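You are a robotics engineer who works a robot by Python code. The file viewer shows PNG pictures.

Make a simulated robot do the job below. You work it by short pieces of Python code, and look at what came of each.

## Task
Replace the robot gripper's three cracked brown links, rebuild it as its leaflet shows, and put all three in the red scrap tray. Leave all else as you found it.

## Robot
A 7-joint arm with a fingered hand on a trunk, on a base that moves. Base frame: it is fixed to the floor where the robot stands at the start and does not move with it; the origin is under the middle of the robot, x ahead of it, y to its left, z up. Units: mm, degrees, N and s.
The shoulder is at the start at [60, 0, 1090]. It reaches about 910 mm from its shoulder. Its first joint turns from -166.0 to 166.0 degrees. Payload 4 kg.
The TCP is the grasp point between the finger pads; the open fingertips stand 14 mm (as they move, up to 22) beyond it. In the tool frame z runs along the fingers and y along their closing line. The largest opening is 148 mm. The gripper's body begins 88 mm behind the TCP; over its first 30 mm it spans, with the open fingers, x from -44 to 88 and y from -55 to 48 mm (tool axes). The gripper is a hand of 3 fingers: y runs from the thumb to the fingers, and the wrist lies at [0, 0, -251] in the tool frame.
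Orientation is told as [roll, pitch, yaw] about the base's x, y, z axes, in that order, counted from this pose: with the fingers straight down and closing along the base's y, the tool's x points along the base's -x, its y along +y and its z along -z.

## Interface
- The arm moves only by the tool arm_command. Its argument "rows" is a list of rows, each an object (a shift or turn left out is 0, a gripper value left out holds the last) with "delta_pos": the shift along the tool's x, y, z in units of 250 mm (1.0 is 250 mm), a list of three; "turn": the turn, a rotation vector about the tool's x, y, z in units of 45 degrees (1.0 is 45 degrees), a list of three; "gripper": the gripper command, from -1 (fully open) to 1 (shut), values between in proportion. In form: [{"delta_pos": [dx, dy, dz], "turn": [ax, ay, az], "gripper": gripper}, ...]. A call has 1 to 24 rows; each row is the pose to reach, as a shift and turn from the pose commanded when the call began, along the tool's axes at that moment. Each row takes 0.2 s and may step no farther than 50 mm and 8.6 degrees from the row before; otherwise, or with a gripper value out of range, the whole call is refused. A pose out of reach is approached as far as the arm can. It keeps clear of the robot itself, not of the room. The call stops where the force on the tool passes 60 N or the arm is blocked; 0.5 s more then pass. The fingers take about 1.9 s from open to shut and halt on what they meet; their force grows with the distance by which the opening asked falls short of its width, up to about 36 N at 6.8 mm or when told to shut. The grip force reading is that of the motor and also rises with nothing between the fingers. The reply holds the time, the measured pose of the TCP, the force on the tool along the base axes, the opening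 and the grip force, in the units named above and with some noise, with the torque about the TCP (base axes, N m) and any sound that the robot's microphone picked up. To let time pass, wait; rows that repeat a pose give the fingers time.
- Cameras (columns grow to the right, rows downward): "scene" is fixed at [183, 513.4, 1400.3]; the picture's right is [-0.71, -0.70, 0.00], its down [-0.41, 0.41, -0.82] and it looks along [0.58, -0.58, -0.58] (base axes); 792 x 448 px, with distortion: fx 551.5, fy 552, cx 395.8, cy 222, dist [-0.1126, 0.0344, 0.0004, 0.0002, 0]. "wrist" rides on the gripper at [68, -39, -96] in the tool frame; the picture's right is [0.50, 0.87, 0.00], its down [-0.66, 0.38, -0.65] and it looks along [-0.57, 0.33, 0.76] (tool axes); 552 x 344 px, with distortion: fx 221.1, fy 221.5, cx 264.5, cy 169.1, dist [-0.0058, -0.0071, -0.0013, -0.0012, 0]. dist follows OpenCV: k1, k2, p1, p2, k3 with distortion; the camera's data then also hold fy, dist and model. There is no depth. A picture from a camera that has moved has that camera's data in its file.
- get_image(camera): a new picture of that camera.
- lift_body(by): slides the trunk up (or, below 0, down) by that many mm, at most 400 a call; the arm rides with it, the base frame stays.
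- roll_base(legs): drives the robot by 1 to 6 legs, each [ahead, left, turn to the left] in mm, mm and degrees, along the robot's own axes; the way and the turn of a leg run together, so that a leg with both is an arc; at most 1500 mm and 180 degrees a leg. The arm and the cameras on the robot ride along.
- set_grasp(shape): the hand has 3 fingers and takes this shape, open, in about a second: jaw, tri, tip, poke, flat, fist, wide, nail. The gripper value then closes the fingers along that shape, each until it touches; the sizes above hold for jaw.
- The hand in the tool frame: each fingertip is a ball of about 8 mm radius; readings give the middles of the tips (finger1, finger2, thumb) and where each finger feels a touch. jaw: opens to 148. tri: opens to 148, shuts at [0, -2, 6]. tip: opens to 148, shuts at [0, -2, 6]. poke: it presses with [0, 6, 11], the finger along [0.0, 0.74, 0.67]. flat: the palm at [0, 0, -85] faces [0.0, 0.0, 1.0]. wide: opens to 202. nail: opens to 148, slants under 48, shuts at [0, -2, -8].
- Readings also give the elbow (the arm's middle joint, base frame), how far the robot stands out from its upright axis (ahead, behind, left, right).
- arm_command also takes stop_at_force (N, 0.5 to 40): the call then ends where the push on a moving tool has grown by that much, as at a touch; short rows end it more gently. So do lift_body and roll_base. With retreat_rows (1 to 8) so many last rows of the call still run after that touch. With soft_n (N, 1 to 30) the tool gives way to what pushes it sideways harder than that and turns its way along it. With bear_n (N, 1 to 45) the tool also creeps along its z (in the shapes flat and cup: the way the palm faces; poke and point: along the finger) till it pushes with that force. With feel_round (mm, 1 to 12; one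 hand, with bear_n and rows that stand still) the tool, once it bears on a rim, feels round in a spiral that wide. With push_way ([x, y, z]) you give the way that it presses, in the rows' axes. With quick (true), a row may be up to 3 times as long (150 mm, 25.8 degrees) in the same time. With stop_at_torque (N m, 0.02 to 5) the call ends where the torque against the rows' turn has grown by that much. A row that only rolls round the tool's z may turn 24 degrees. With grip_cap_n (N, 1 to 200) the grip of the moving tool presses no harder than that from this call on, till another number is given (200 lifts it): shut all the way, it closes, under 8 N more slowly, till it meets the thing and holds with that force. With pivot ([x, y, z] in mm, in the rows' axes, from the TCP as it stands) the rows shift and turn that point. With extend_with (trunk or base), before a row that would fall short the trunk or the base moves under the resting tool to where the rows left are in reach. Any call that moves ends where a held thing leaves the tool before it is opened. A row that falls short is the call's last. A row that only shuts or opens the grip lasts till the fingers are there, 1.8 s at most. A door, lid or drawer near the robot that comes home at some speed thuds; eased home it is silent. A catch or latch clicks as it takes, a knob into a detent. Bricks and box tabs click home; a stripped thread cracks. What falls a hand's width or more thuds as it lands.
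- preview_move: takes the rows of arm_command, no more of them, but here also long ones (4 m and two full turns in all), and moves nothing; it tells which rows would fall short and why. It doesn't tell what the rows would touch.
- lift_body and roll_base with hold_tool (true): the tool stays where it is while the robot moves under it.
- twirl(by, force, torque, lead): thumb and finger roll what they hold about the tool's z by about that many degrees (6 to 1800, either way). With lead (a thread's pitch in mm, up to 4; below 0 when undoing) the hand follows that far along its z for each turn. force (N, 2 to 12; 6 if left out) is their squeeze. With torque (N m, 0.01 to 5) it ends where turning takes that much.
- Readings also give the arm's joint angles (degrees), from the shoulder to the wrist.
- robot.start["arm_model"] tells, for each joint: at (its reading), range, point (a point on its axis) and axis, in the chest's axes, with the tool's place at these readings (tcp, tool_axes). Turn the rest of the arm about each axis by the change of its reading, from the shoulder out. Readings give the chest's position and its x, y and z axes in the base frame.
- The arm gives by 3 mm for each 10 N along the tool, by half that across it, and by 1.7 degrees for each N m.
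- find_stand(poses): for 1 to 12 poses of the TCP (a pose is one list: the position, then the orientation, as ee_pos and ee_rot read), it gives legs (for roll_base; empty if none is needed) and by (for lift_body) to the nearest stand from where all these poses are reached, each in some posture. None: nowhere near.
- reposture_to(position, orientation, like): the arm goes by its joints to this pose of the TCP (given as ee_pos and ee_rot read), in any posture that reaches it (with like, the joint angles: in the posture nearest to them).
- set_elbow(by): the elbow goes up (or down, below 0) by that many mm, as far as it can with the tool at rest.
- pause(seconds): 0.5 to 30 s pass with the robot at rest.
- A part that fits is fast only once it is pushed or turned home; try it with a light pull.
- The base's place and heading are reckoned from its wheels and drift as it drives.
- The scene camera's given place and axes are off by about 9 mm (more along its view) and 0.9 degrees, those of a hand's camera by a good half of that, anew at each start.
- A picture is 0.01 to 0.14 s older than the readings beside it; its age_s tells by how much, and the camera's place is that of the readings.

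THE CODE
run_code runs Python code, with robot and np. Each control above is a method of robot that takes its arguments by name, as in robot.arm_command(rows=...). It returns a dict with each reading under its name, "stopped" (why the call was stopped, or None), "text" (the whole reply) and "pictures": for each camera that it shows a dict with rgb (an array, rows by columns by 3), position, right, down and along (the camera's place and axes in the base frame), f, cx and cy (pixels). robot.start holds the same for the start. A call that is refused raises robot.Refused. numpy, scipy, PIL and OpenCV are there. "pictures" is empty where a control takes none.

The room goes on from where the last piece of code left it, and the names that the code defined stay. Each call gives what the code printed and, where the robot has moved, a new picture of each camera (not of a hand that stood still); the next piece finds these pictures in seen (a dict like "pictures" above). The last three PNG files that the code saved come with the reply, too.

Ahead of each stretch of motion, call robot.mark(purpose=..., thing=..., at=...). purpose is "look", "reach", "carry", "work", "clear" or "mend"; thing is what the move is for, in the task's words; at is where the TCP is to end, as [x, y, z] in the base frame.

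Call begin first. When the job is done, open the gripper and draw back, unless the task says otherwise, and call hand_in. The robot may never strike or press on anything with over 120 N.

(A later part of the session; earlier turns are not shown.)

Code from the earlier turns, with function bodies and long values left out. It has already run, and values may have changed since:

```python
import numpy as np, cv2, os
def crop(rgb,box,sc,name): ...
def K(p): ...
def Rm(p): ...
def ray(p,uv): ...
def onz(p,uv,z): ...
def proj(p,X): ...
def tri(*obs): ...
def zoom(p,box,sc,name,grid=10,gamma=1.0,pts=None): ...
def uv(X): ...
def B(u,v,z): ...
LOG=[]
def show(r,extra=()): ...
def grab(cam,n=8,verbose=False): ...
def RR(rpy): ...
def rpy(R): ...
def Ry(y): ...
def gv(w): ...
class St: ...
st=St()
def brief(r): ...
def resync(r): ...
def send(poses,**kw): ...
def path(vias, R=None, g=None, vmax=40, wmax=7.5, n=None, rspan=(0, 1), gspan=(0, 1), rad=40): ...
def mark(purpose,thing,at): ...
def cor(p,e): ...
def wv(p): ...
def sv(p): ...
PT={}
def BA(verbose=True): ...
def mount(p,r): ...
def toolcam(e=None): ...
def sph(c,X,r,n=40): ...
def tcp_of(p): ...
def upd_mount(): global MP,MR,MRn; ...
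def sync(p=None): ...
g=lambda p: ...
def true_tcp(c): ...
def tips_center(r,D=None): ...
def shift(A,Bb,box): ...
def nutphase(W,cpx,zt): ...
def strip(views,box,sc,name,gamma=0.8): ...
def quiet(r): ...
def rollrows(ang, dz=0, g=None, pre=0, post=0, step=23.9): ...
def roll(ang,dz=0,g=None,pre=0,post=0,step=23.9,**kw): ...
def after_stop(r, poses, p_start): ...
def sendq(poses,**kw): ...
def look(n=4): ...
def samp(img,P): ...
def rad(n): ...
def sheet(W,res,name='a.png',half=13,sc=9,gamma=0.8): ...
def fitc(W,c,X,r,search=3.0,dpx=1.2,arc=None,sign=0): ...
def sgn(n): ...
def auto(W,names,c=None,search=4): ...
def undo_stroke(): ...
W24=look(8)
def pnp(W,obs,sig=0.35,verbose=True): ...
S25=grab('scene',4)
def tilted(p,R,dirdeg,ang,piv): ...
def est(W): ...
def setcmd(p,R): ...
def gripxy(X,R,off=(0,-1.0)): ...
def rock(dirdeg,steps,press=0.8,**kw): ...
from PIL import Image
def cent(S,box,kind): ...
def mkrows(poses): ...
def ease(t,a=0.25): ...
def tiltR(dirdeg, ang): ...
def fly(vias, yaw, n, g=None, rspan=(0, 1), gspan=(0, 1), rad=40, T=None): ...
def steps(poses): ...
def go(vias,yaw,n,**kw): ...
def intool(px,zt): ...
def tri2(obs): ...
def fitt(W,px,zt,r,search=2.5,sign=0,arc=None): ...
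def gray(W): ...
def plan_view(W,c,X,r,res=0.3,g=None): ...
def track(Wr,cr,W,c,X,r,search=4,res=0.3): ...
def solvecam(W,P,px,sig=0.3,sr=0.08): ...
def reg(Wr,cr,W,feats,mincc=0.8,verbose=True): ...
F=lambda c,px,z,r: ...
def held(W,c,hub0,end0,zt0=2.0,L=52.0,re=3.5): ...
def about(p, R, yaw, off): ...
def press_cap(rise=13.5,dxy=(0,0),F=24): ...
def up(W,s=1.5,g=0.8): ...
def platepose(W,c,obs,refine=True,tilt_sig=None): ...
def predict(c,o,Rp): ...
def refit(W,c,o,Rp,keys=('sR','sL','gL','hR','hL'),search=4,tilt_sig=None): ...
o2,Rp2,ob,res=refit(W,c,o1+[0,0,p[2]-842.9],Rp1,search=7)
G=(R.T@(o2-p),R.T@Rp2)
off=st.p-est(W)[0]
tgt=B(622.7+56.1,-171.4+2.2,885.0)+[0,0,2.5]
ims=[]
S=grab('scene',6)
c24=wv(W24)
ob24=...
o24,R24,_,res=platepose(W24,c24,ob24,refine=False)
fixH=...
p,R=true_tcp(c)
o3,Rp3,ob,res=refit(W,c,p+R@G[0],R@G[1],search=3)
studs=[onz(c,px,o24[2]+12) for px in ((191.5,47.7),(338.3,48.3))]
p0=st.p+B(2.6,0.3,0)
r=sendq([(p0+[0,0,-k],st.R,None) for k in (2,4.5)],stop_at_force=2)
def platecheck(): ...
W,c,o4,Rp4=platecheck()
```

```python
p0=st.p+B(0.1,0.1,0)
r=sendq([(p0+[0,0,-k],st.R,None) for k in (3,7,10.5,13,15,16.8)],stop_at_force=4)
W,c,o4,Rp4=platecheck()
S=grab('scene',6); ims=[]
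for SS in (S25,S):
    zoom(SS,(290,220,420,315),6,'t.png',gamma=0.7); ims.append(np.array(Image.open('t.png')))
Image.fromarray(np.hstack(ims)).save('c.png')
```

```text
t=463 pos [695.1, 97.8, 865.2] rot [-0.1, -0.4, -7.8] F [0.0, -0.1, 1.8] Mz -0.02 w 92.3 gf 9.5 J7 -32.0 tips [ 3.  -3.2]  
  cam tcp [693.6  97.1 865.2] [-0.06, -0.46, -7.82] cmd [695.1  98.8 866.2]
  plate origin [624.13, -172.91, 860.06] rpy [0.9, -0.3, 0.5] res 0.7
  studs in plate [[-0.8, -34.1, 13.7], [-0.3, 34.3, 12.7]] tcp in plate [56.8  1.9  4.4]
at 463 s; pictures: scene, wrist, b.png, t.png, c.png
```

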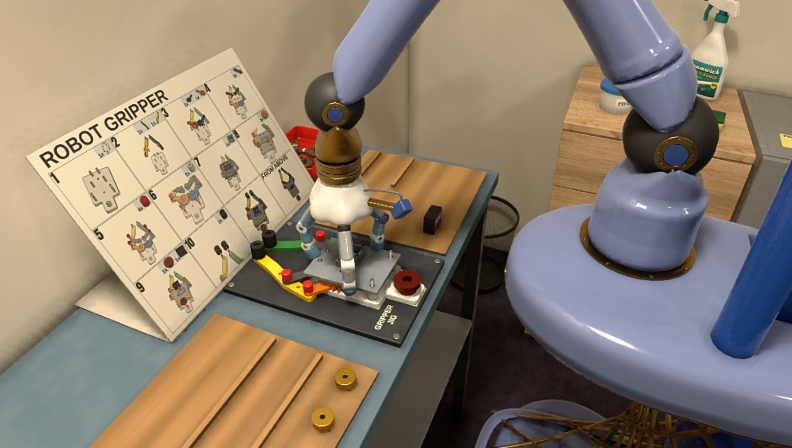

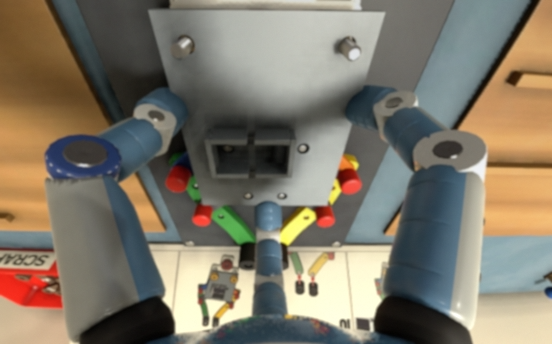

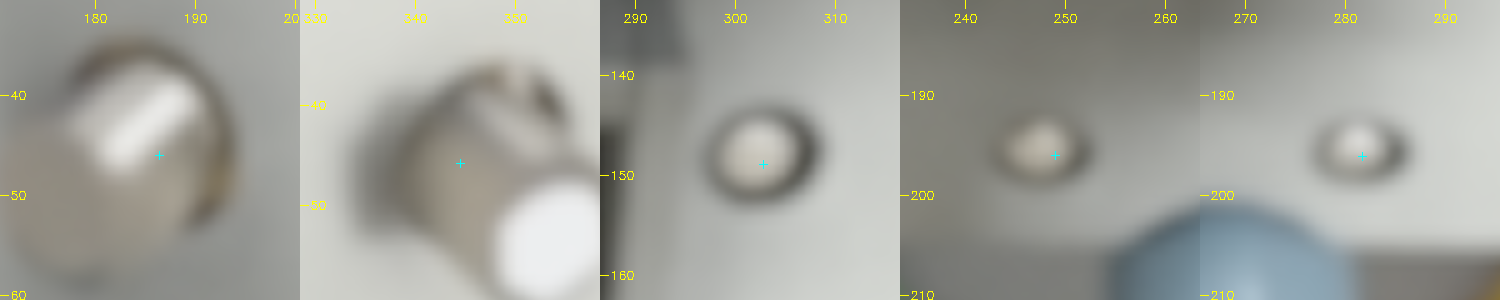

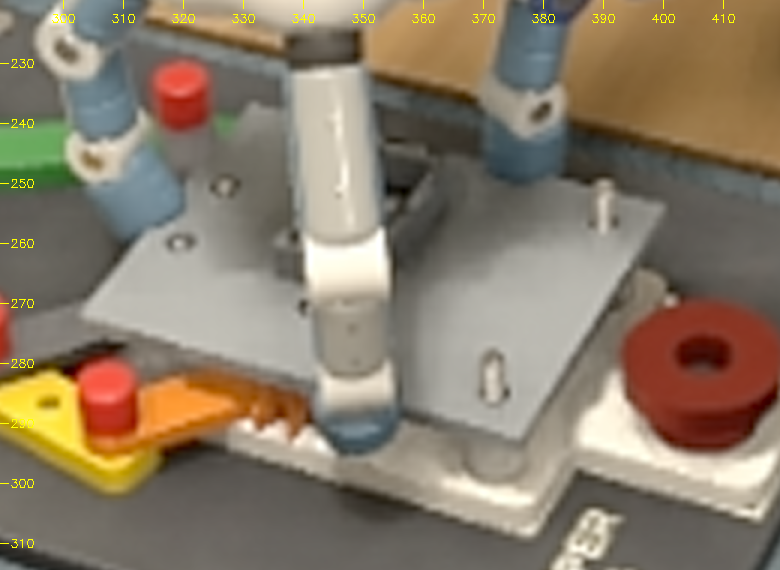

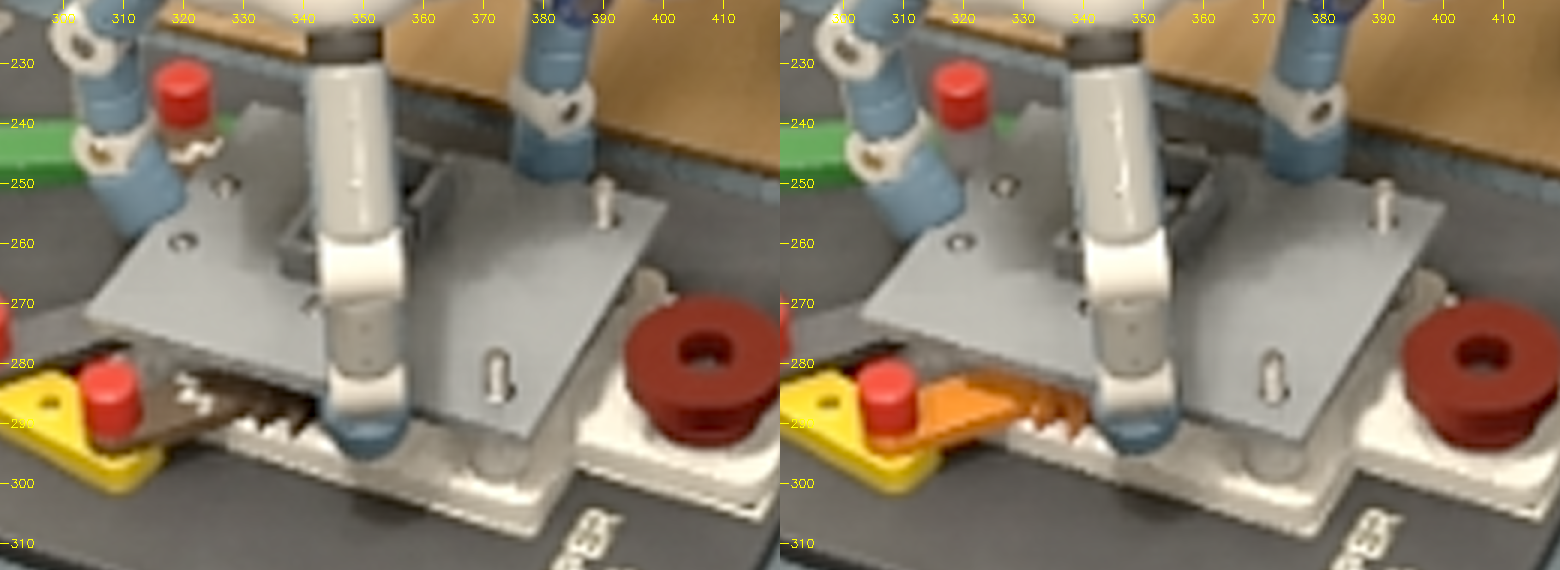

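```python
for L in LOG:
    if 20<L['time_s']<212: print(L['time_s'],uv(L['ee_pos']).round(1),L['ee_rot'][2],L.get('mean force',L['wrist_force']),'Mz',L['moment'][2],'w',L['gripper_width'],L['gripper_force'],'J7',L['joint angles'][6],L['shape'],(L['stopped'] or '')[:60])
```

```text
23.8 [ 622.4 -203.9  876.5] -13.9 [-0.33, 0.31, 0.31] Mz 0.0 w 30.0 0.1 J7 -33.7 tip 
26.5 [ 676.7 -185.8  902.4] 21.1 [-1.1, -0.4, -0.2] Mz -0.01 w 44.8 0.1 J7 -64.5 tip 
28.7 [ 676.4 -183.5  891.4] 21.1 [-0.18, -0.49, -0.68] Mz -0.01 w 25.1 6.9 J7 -63.7 tip 
30.0 [ 677.9 -183.5  907.8] 21.1 [0.5, 0.6, -1.0] Mz 0.02 w 24.4 10.5 J7 -64.5 tip 
32.7 [ 601.1 -352.5  860.8] 21.1 [-1.1, -0.8, -0.9] Mz -0.05 w 24.5 6.7 J7 -91.6 tip 
34.1 [ 600.6 -350.6  855.2] 21.1 [-0.2, -0.3, 1.0] Mz 0.02 w 25.1 8.3 J7 -90.9 tip stopped in row 4: the force on the tool changed by as much a
35.4 [ 600.6 -350.4  854.9] 21.1 [0.13, -0.14, 0.45] Mz -0.02 w 41.4 0.1 J7 -90.9 tip 
39.7 [ 623.7 -202.5  877. ] -59.9 [-0.3, 0.1, 0.2] Mz 0.0 w 35.3 0.0 J7 8.1 tip 
40.4 [ 622.6 -205.4  877.8] -59.9 [0.5, 0.4, -0.3] Mz 0.02 w 32.7 0.1 J7 7.9 tip 
65.4 [ 623.5 -205.9  880.1] 120.2 [-0.23, -0.16, -0.25] Mz -0.01 w 39.2 0.0 J7 -139.1 tip 
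137.0 [ 623.3 -206.   882.5] 161.1 [0.15, -0.01, -0.1] Mz -0.02 w 29.3 0.1 J7 -170.5 tip 
141.1 [ 623.1 -205.8  882.6] 131.9 [0.1, 0.9, 0.3] Mz -0.02 w 34.8 0.0 J7 155.0 tip 
142.8 [ 624.  -205.3  880.3] 132.1 [1.1, -0.5, -0.1] Mz 0.0 w 23.5 9.5 J7 154.7 tip 
146.6 [ 624.  -206.1  882.4] 108.3 [0.37, 2.37, 0.08] Mz 0.03 w 23.5 10.1 J7 -125.8 tip 
147.8 [ 624.5 -205.2  884.6] 108.4 [0.1, -0.5, -0.1] Mz -0.01 w 23.0 10.1 J7 -126.1 tip 
149.3 [ 623.7 -206.9  908.8] 108.4 [-0.1, 1.0, -0.8] Mz -0.01 w 23.6 10.6 J7 -129.3 tip 
153.4 [597.2   6.1 846.3] -8.1 [-0.6, -1.0, 0.0] Mz 0.0 w 23.4 10.1 J7 2.0 tip 
154.7 [596.4   5.4 842.7] -8.0 [0.0, -0.7, 1.0] Mz 0.01 w 23.4 10.1 J7 2.2 tip stopped in row 4: the force on the tool changed by as much a
155.9 [597.9   5.6 842.8] -8.0 [-0.34, 0.19, 0.55] Mz 0.0 w 36.7 0.0 J7 2.1 tip 
160.9 [ 624.4 -136.6  891.4] -149.8 [1.3, 0.3, 0.3] Mz -0.01 w 37.1 0.1 J7 100.5 tip 
162.0 [ 622.2 -137.7  876.6] -149.8 [0.3, 0.8, -0.2] Mz 0.0 w 33.5 0.0 J7 99.9 tip 
163.0 [ 622.2 -137.9  876.4] -149.8 [0.06, 0.07, 0.15] Mz -0.01 w 28.7 8.6 J7 99.9 tip 
166.1 [ 622.  -136.7  876.6] 118.6 [-1.8, 2.67, -1.52] Mz -0.06 w 27.2 12.0 J7 -122.0 tip 
170.8 [ 620.8 -138.6  877.9] 142.1 [0.9, -0.3, 0.3] Mz -0.02 w 34.6 0.0 J7 156.2 tip 
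171.9 [ 621.  -138.8  877.5] 142.2 [0.29, 0.07, 0.05] Mz 0.0 w 28.8 8.7 J7 156.1 tip 
176.1 [ 621.7 -139.3  878.7] 118.3 [0.0, -0.2, 1.1] Mz -0.06 w 27.8 6.9 J7 -122.1 tip 
180.5 [ 622.  -137.7  878.2] 142.1 [-0.8, -0.7, -0.1] Mz 0.0 w 34.6 0.1 J7 156.0 tip 
181.9 [ 621.8 -137.9  877.8] 142.3 [-0.23, 0.12, -0.05] Mz 0.01 w 28.5 8.1 J7 155.9 tip 
185.8 [ 621.9 -137.2  879.1] 118.1 [-1.3, 0.8, 1.8] Mz -0.03 w 27.6 7.2 J7 -121.8 tip 
190.2 [ 621.7 -138.4  878.6] 142.1 [-0.2, 0.2, 0.2] Mz 0.03 w 34.7 0.1 J7 156.5 tip 
191.5 [ 622.2 -137.9  879.6] 142.5 [0.7, 0.04, -0.01] Mz 0.01 w 27.7 8.2 J7 156.5 tip 
195.2 [ 622.3 -138.   880.2] 118.2 [2.0, 1.1, 0.0] Mz -0.02 w 27.5 9.9 J7 -121.8 tip 
199.7 [ 621.9 -137.6  880.1] 141.7 [0.1, -0.7, -0.9] Mz 0.03 w 35.9 0.1 J7 157.2 tip 
201.0 [ 621.8 -137.5  880.9] 142.0 [0.32, -0.41, 0.01] Mz -0.03 w 26.4 6.8 J7 157.2 tip 
204.8 [ 620.3 -136.2  879.9] 118.5 [-1.5, 0.1, 1.5] Mz 0.0 w 27.0 7.1 J7 -122.4 tip 
206.8 [ 621.2 -138.5  904.6] 118.2 [-0.2, -0.4, -1.4] Mz 0.01 w 25.7 7.0 J7 -125.3 tip 
209.7 [595.3  73.3 846.1] 52.0 [-0.5, -0.4, 0.0] Mz -0.03 w 24.2 7.4 J7 -44.4 tip 
210.9 [596.2  72.4 842.1] 52.0 [-1.0, 0.2, 0.9] Mz 0.03 w 24.3 7.7 J7 -44.3 tip stopped in row 4: the force on the tool changed by as much a
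at 463 s; pictures: none, as the robot has not moved
```

```python
p0=st.p.copy()
mark('clear','cover plate',p0+[0,0,30])
r=sendq([(p0+[0,0,0.5],st.R,gv(104)),(p0+[0,0,1],st.R,gv(114)),(p0+[0,0,4],st.R,gv(116)),(p0+[0,0,14],st.R,gv(116))],grip_cap_n=15)
W=look(5); W_PL5=W; c=reg(W24,c24,W,fixH); cPL5=c
ims=[]
for WW in (W24,W):
    zoom(WW,(150,0,390,230),3,'t.png',gamma=0.9,grid=20); ims.append(np.array(Image.open('t.png')))
Image.fromarray(np.hstack(ims)).save('b.png')
R=Ry(50); tgt=np.r_[gripxy(B(597.5,5.5,0),R),867.0]
mark('reach','brass nut for the right stud',np.r_[tgt[:2],843])
r=go([st.p+[0,0,28],tgt+[0,0,36],tgt],50,13,rad=25,g=gv(36),gspan=(0.2,0.7),rspan=(0.15,0.9))
W=look(4); W_N0=W
zoom(W,(200,70,340,200),6,'a.png',gamma=0.8)
```

```text
t=466 pos [694.5, 98.6, 875.8] rot [-0.1, -0.4, -7.8] F [0.5, 0.3, -1.3] Mz -0.02 w 115.9 gf 0.0 J7 -32.3 tips [0.2 0.1]  
  cam tcp [694.   98.8 876.4] [-0.01, -0.56, -7.89] cmd [695.1  98.8 880.2]
  reg [('sfl', 0.99, [-0.2, -0.1]), ('sfr', 0.99, [-0.1, 0.2]), ('bR', 0.99, [-0.2, -0.1]), ('bL', 1.0, [0.0, 0.0]), ('rail', 1.0, [0.1, -0.0]), ('rail2', 0.99, [0.3, 0.1])] tcp [694.18, 97.66, 875.23]
  steps 25.0 7.9
  t=469 pos [550.4, 229.6, 864.5] rot [-0.2, -0.2, 50.0] F [-0.2, 0.1, -0.5] Mz 0.0 w 36.3 gf 0.1 J7 -52.9 tips [-0.3  0.2]  
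  cam tcp [550.1 229.5 863.3] [-0.35, -0.22, 49.98] cmd [551.2 229.6 867. ]
at 469 s; pictures: scene, wrist, t.png, b.png, a.png
```

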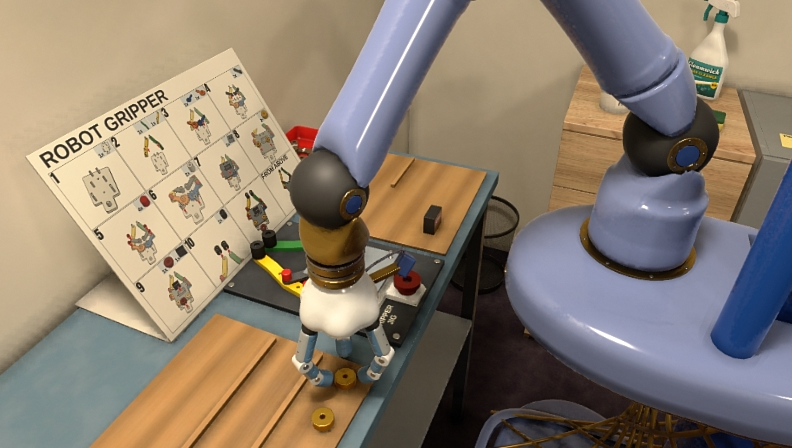

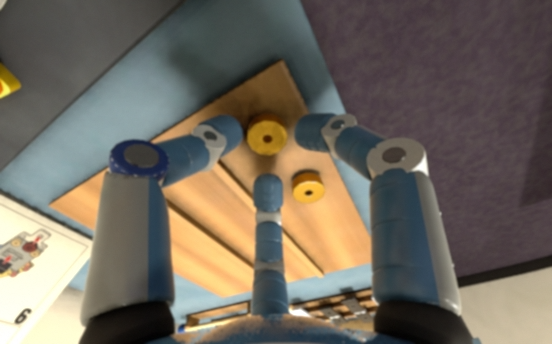

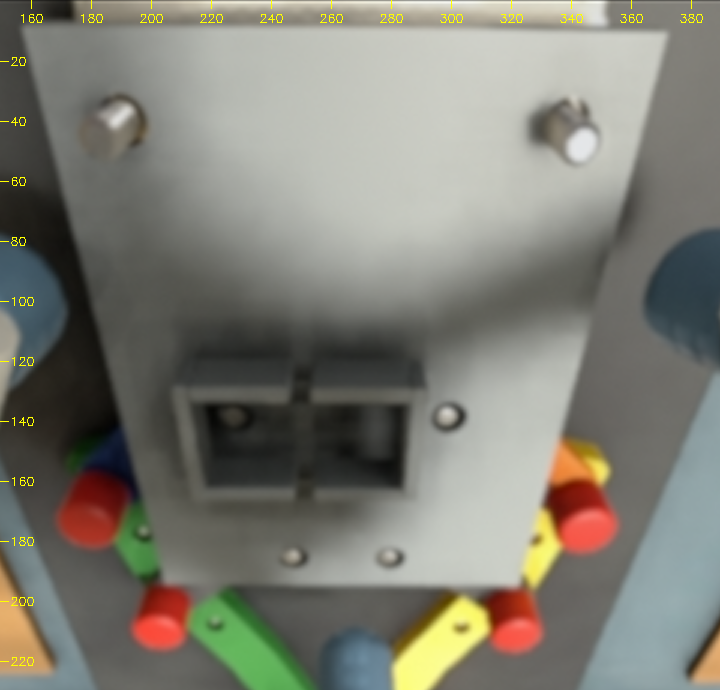

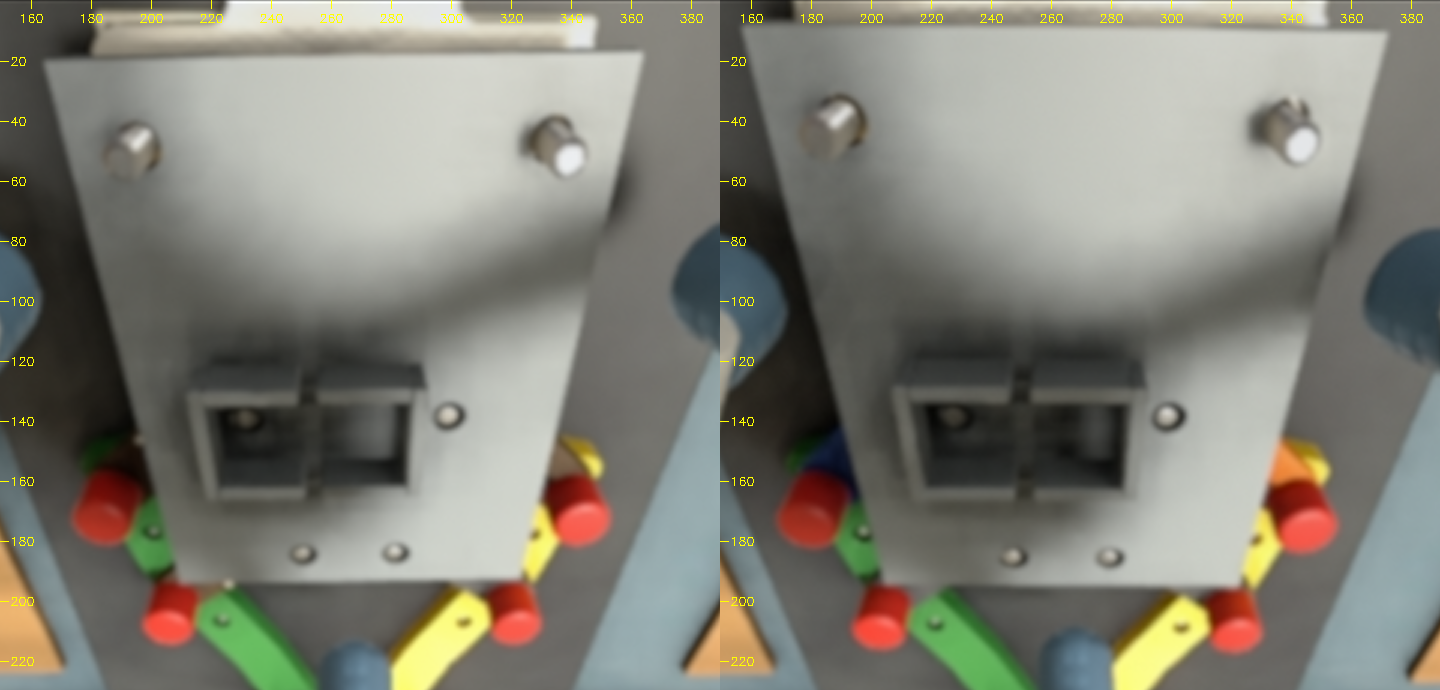

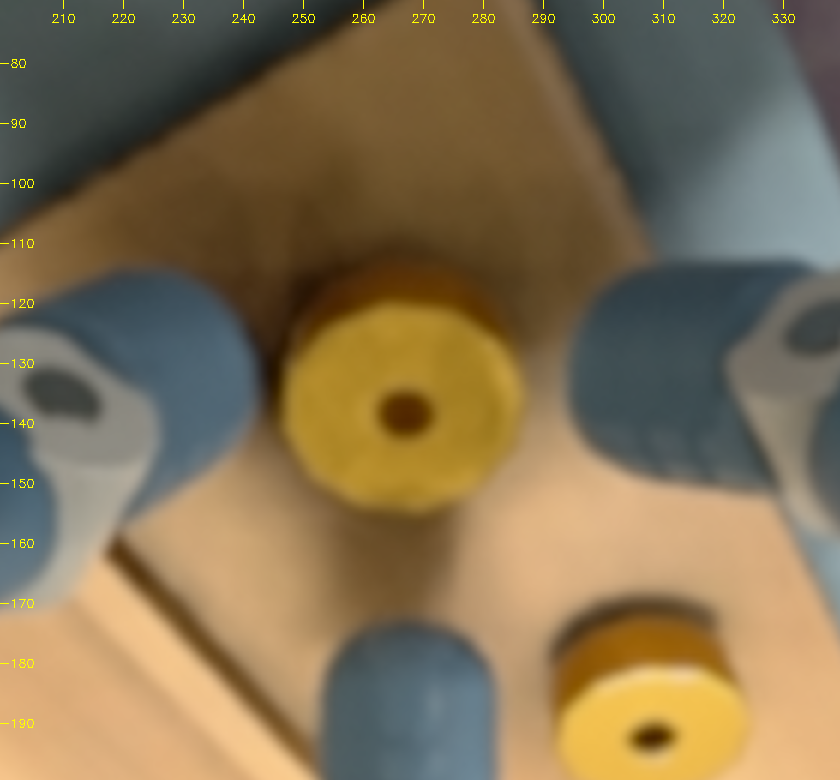

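```python
Wc=look(4)
zoom(Wc['rgb'],(200,90,340,200),7,'a.png')
Sc=grab('scene',3)
Image.fromarray(np.asarray(Sc['rgb']).astype(np.uint8)).resize((1584,896),Image.LANCZOS).save('b.png')
Image.fromarray(np.asarray(Wc['rgb']).astype(np.uint8)).resize((1104,688),Image.LANCZOS).save('c.png')
```

```text
  cam tcp [550.1 229.5 863.3] [-0.35, -0.22, 49.98] cmd [551.2 229.6 867. ]
at 469 s; pictures: a.png, b.png, c.png
```

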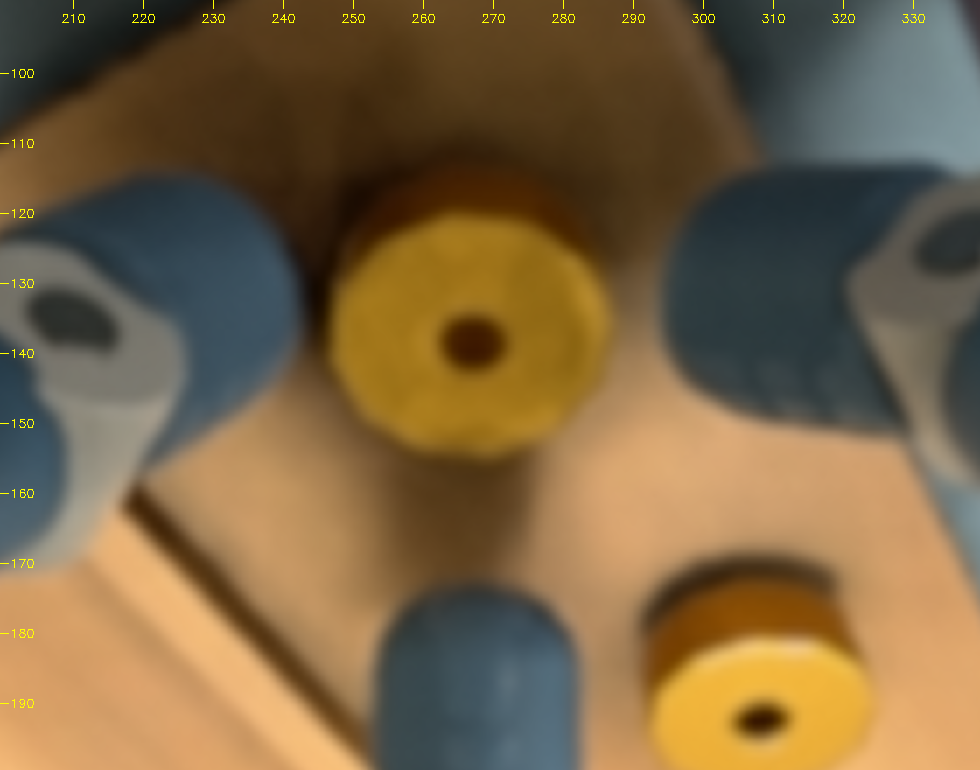

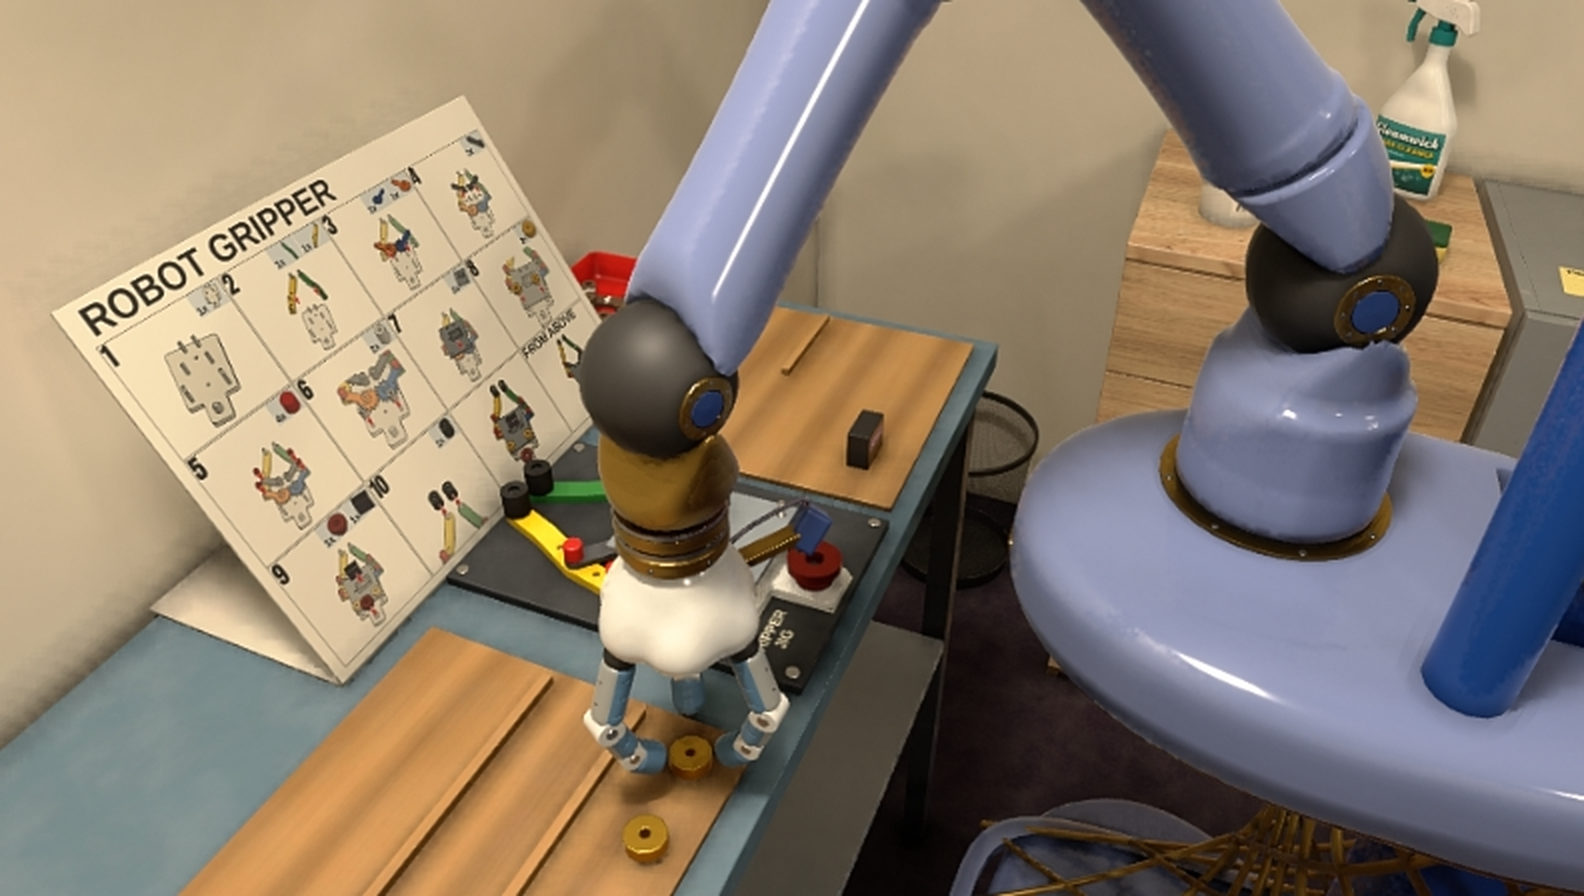

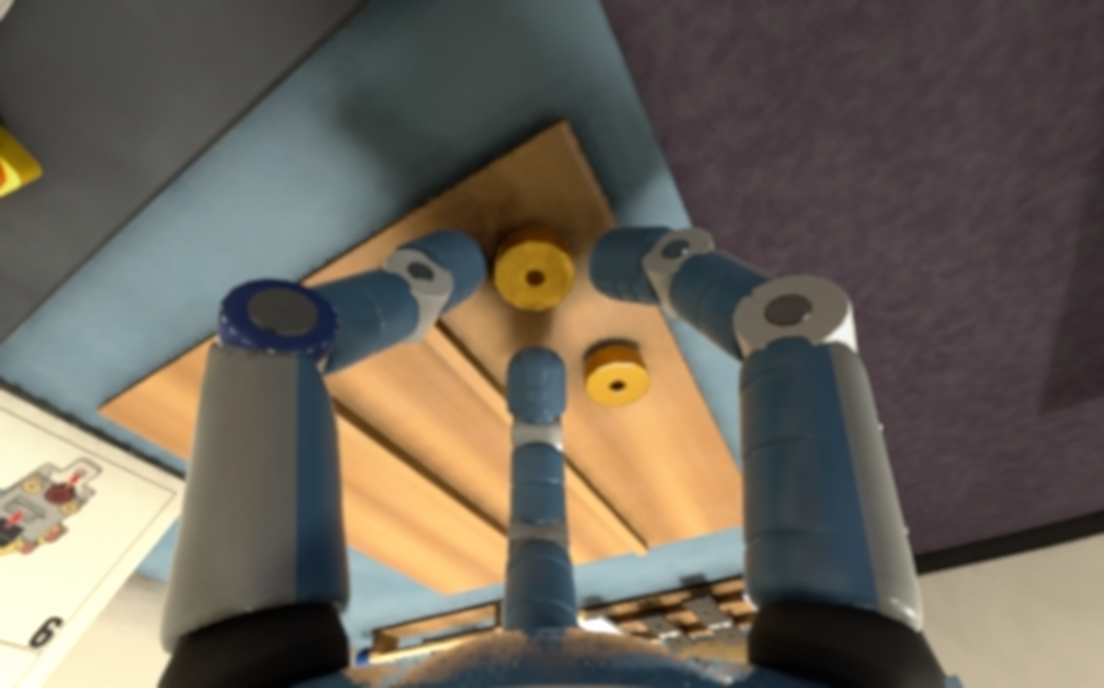

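```python
for i,r in enumerate(LOG):
    if 199<r['time_s']<235:
        print(i,r['time_s'],r['ee_pos'],r['ee_rot'],r.get('mean force',r['wrist_force']),r['moment'],r['gripper_width'],r['gripper_force'],r.get('heard') or '',(r['stopped'] or '')[:100], r['joint angles'][6])
print(LOG[10]['text']); print(LOG[19]['text']); print(LOG[20]['text'])
for zt in (21,22,23):
    q,X,ring=fitt(Wc,(267,138.3),zt,2.8,sign=1)
    print(zt,q,X)
    q,X,ring=fitt(Wc,(267,137.3),zt,12.5)
    print(zt,q,X)
zoom(Wc['rgb'],(235,105,300,165),12,'a.png',pts=ring)
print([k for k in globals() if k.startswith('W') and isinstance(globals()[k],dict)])
print(np.round(studs,2))
```

```text
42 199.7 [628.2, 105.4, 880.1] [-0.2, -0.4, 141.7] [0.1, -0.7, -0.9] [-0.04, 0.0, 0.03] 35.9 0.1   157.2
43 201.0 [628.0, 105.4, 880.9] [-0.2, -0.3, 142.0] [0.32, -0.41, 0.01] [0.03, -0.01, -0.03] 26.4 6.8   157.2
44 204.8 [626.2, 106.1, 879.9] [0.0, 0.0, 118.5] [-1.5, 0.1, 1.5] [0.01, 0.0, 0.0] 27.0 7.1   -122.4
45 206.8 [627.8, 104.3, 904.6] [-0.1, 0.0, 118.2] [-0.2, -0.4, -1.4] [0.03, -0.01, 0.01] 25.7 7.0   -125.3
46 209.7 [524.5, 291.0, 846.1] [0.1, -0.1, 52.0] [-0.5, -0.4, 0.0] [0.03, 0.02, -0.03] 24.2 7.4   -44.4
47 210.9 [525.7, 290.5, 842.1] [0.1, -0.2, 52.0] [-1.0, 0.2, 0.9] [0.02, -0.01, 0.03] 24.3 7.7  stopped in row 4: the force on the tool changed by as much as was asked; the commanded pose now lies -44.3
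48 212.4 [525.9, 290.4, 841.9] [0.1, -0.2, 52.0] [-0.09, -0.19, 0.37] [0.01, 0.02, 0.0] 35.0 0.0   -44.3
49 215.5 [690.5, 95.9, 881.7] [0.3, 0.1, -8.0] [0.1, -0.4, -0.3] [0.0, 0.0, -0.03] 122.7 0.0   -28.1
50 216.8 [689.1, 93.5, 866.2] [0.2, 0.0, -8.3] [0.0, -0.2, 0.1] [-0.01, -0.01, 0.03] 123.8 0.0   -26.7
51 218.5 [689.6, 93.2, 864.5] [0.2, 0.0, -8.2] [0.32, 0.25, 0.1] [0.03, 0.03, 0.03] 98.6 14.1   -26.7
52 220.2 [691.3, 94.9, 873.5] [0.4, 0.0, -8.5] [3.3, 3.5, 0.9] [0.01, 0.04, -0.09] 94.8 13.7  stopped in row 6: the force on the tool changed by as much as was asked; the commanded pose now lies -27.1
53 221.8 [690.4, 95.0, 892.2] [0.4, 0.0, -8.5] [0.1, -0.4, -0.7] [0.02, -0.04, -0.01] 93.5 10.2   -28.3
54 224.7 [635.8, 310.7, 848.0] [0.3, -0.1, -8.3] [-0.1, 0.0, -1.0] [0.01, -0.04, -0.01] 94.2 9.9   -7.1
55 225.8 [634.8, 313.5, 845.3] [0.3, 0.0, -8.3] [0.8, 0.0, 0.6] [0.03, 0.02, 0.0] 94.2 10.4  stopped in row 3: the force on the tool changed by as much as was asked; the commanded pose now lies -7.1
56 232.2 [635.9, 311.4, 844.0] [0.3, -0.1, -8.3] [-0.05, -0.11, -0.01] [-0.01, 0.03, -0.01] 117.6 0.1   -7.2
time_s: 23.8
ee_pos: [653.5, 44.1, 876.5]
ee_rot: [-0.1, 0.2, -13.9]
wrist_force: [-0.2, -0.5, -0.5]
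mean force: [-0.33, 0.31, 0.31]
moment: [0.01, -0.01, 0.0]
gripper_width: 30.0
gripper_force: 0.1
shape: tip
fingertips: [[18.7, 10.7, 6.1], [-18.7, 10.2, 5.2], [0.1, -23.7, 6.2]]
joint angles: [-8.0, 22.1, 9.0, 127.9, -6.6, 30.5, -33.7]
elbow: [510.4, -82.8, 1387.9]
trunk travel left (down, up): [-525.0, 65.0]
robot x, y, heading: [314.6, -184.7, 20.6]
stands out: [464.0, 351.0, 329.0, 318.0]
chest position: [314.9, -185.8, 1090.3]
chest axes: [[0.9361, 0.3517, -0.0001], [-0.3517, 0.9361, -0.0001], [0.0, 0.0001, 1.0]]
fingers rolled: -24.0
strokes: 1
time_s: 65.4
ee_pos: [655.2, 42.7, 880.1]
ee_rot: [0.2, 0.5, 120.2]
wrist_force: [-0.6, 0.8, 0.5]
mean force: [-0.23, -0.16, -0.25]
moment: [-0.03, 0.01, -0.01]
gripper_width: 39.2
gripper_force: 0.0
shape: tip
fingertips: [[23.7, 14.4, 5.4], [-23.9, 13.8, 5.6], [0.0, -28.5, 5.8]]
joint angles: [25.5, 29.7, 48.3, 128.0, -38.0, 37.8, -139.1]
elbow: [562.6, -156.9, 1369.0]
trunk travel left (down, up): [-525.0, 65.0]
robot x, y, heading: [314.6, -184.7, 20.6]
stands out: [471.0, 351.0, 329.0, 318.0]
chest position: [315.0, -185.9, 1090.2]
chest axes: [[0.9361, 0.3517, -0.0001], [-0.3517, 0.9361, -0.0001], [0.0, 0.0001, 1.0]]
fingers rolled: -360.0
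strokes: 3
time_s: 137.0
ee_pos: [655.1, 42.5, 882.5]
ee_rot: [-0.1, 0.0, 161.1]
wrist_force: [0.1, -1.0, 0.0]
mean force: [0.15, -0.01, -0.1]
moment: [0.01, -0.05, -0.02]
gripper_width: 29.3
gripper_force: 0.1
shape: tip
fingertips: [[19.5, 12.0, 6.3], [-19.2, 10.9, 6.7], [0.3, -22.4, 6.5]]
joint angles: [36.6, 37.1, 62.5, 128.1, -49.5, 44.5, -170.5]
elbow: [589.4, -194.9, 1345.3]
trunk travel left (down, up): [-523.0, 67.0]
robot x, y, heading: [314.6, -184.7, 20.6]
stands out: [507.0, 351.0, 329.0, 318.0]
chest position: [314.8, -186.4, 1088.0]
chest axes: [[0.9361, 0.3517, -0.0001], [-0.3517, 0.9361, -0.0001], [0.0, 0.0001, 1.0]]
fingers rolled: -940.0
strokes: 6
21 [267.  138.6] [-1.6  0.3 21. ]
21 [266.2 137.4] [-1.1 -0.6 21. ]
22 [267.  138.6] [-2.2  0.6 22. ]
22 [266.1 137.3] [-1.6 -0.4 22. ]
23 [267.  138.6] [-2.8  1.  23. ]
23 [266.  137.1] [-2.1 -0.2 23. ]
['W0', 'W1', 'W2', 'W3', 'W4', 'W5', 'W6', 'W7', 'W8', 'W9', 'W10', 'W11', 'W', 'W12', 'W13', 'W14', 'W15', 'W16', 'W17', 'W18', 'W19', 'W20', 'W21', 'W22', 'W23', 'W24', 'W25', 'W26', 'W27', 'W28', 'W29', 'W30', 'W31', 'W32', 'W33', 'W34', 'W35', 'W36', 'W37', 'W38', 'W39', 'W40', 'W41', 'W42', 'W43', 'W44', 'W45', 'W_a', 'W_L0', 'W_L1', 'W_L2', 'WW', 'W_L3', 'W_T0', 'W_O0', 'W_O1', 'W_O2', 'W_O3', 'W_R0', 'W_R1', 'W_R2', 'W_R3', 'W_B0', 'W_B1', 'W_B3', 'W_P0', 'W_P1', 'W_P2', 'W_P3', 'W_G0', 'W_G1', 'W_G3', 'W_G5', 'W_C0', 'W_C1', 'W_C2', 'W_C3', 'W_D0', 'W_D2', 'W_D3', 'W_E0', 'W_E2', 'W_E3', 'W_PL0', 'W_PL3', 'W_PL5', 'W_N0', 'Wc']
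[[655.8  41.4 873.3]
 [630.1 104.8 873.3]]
at 469 s; pictures: a.png
```

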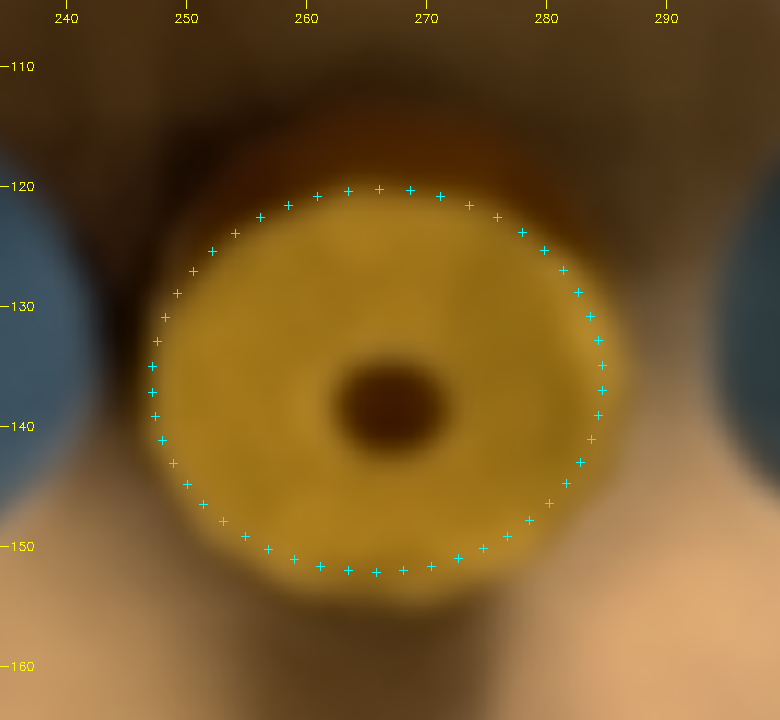

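```python
p0=st.p.copy(); tgt=p0+[-0.1,2.0,-20.7]
mark('reach','first brass nut',[550.2,231.4,843.3])
ps=[(p0+[-0.1,1.4,-4],st.R,gv(36)),(p0+[-0.1,2.0,-9],st.R,gv(35)),(p0+[-0.1,2.0,-14],st.R,gv(34)),(p0+[-0.1,2.0,-18],st.R,gv(33)),(tgt,st.R,gv(32))]
r=sendq(ps,stop_at_force=3)
if not r['stopped']:
    W_N1=look(3)
    q,X,ring=fitt(W_N1,(266.5,154.5),2,2.8,search=4,sign=1); print(q,X)
    zoom(W_N1['rgb'],(216,110,316,200),9,'a.png',pts=ring)
```

```text
t=470 pos [549.9, 231.8, 843.6] rot [-0.2, -0.2, 50.0] F [-0.6, 0.2, -0.5] Mz 0.0 w 33.3 gf 0.0 J7 -51.4 tips [-0.5  0.2]  
  cam tcp [550.  231.7 842.9] [-0.24, -0.22, 50.06] cmd [551.1 231.6 846.3]
[265.5 155.3] [-1.5 -1.2  2. ]
at 470 s; pictures: scene, wrist, a.png
```

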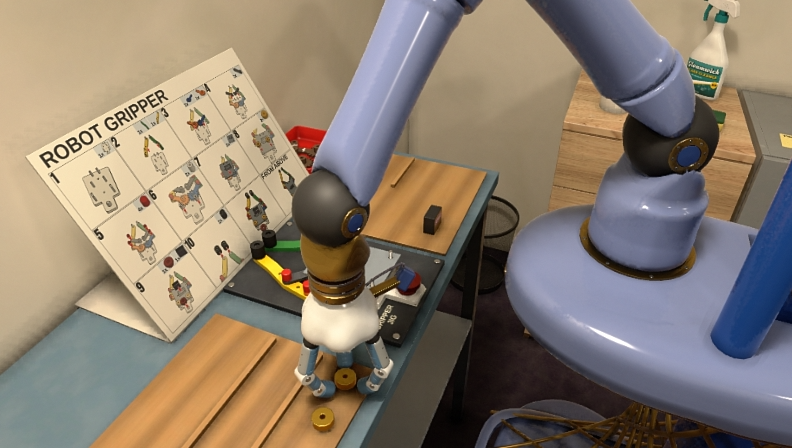

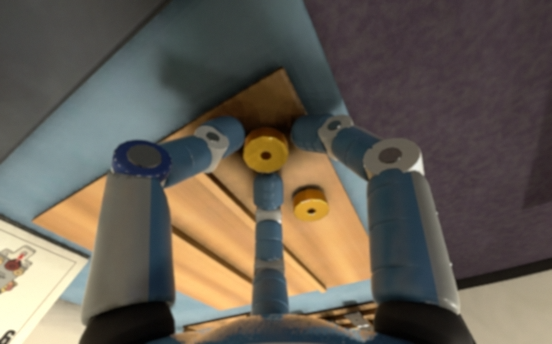

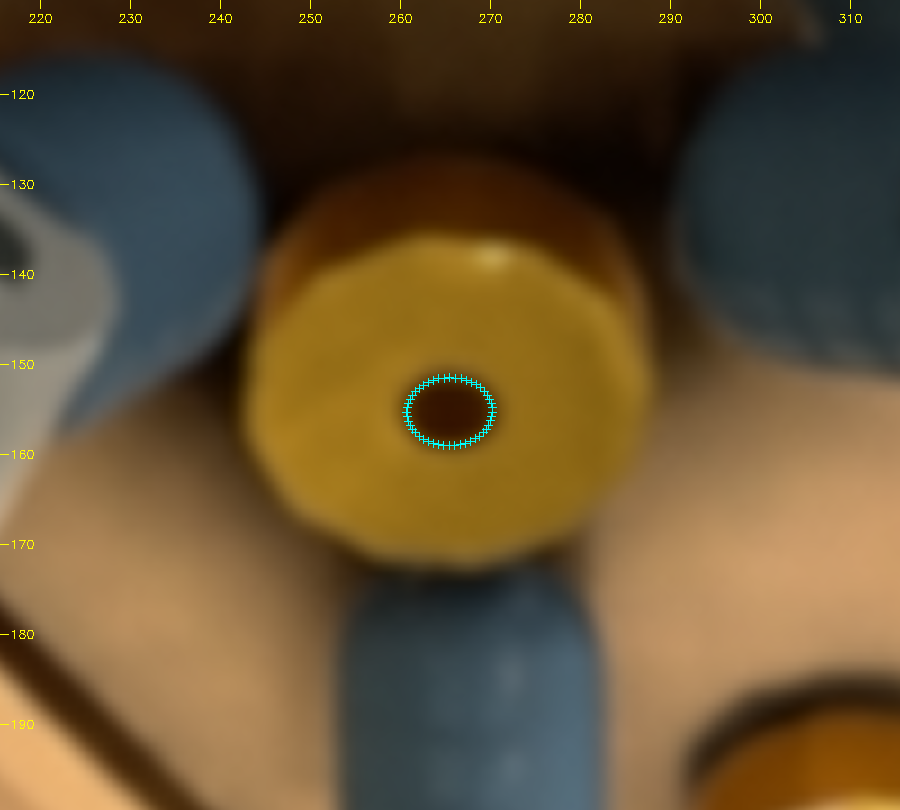

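```python
r=sendq([(st.p,st.R,gv(28)),(st.p,st.R,1.0)],grip_cap_n=6)
W_N2=look(3)
q,X,ring=fitt(W_N2,(266.5,154.5),2,2.8,search=4,sign=1); print(q,X)
print(r['text'])
zoom(W_N2['rgb'],(216,110,316,200),9,'a.png',pts=ring)
```

```text
t=472 pos [550.0, 231.7, 843.4] rot [-0.2, -0.2, 50.0] F [-0.1, -0.01, -0.03] Mz 0.01 w 27.2 gf 5.9 J7 -51.4 tips [-0.1 -1.6]  
  cam tcp [550.1 231.6 842.7] [-0.23, -0.23, 50.06] cmd [551.1 231.6 846.3]
[265.1 156. ] [-2.1 -1.1  2. ]
time_s: 471.6
ee_pos: [550.0, 231.7, 843.4]
ee_rot: [-0.2, -0.2, 50.0]
wrist_force: [-0.3, 0.0, -0.1]
mean force: [-0.1, -0.01, -0.03]
moment: [0.05, 0.01, 0.01]
gripper_width: 27.2
gripper_force: 5.9
shape: tip
fingertips: [[15.0, 9.4, 3.4], [-15.7, 8.8, 4.1], [-0.1, -20.3, 5.0]]
touch: [[10.8, 4.8, 4.7], [-11.8, 4.7, 3.6], [-0.3, -13.2, 5.0]]
joint angles: [-24.7, 38.1, 26.0, 110.9, -27.3, 37.1, -51.4]
elbow: [525.4, 11.0, 1332.6]
joints allow a turn about the tool's z of: [300.0, -150.0]
trunk travel left (down, up): [-523.0, 67.0]
robot x, y, heading: [314.6, -184.7, 20.6]
stands out: [416.0, 351.0, 368.0, 318.0]
chest position: [315.5, -187.0, 1088.3]
chest axes: [[0.9361, 0.3517, -0.0001], [-0.3517, 0.9361, -0.0002], [0.0, 0.0002, 1.0]]
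at 472 s; pictures: scene, wrist, a.png
```

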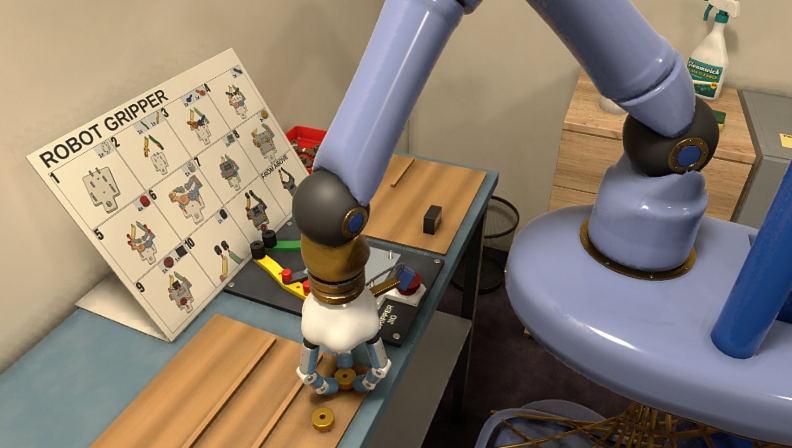

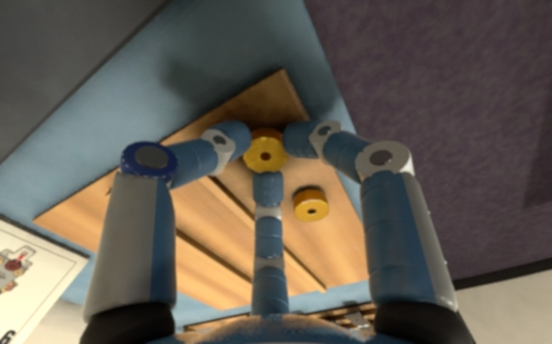

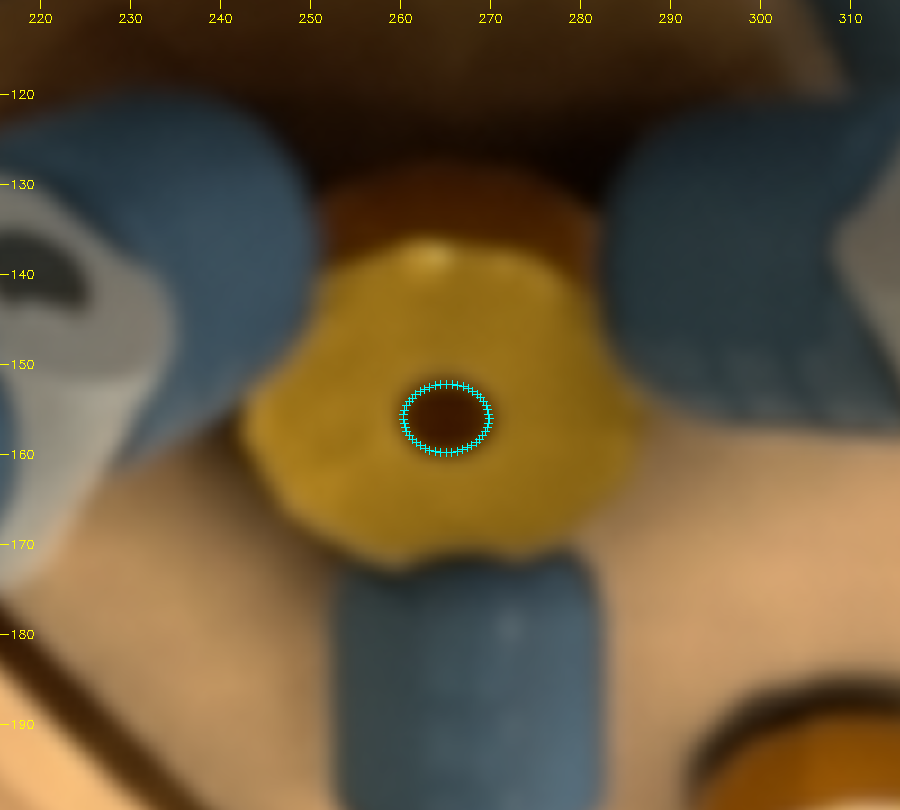

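```python
mark('carry','first brass nut to the right stud',[654.8,41.3,884])
p0=st.p.copy()
r=go([p0+[0,0,45],[655.3,41.3,925],[655.3,41.3,912]],108,14,rad=35,rspan=(0.1,0.9))
W_N3=look(4)
q,X,ring=fitt(W_N3,(265.5,155.5),1,2.8,search=4,sign=1); print(q,X)
c=wv(W_N3)
pts=[proj(c,[*s[:2],z])[0] for s in studs for z in (873.3,861.4)]
zoom(W_N3['rgb'],(170,60,370,220),5,'a.png',pts=pts)
zoom(W_N3['rgb'],(226,95,306,185),10,'b.png',pts=pts)
```

```text
steps 25.1 6.9
  t=475 pos [653.1, 39.9, 909.9] rot [-0.2, 0.2, 107.9] F [-0.7, -0.2, -0.3] Mz -0.02 w 25.9 gf 6.1 J7 -137.1 tips [-0.2 -1.3]  
  cam tcp [653.7  40.3 910.3] [-0.32, 0.3, 107.87] cmd [655.3  41.3 912. ]
[265.5 155.1] [-0.7 -1.6  1. ]
at 475 s; pictures: scene, wrist, a.png, b.png
```

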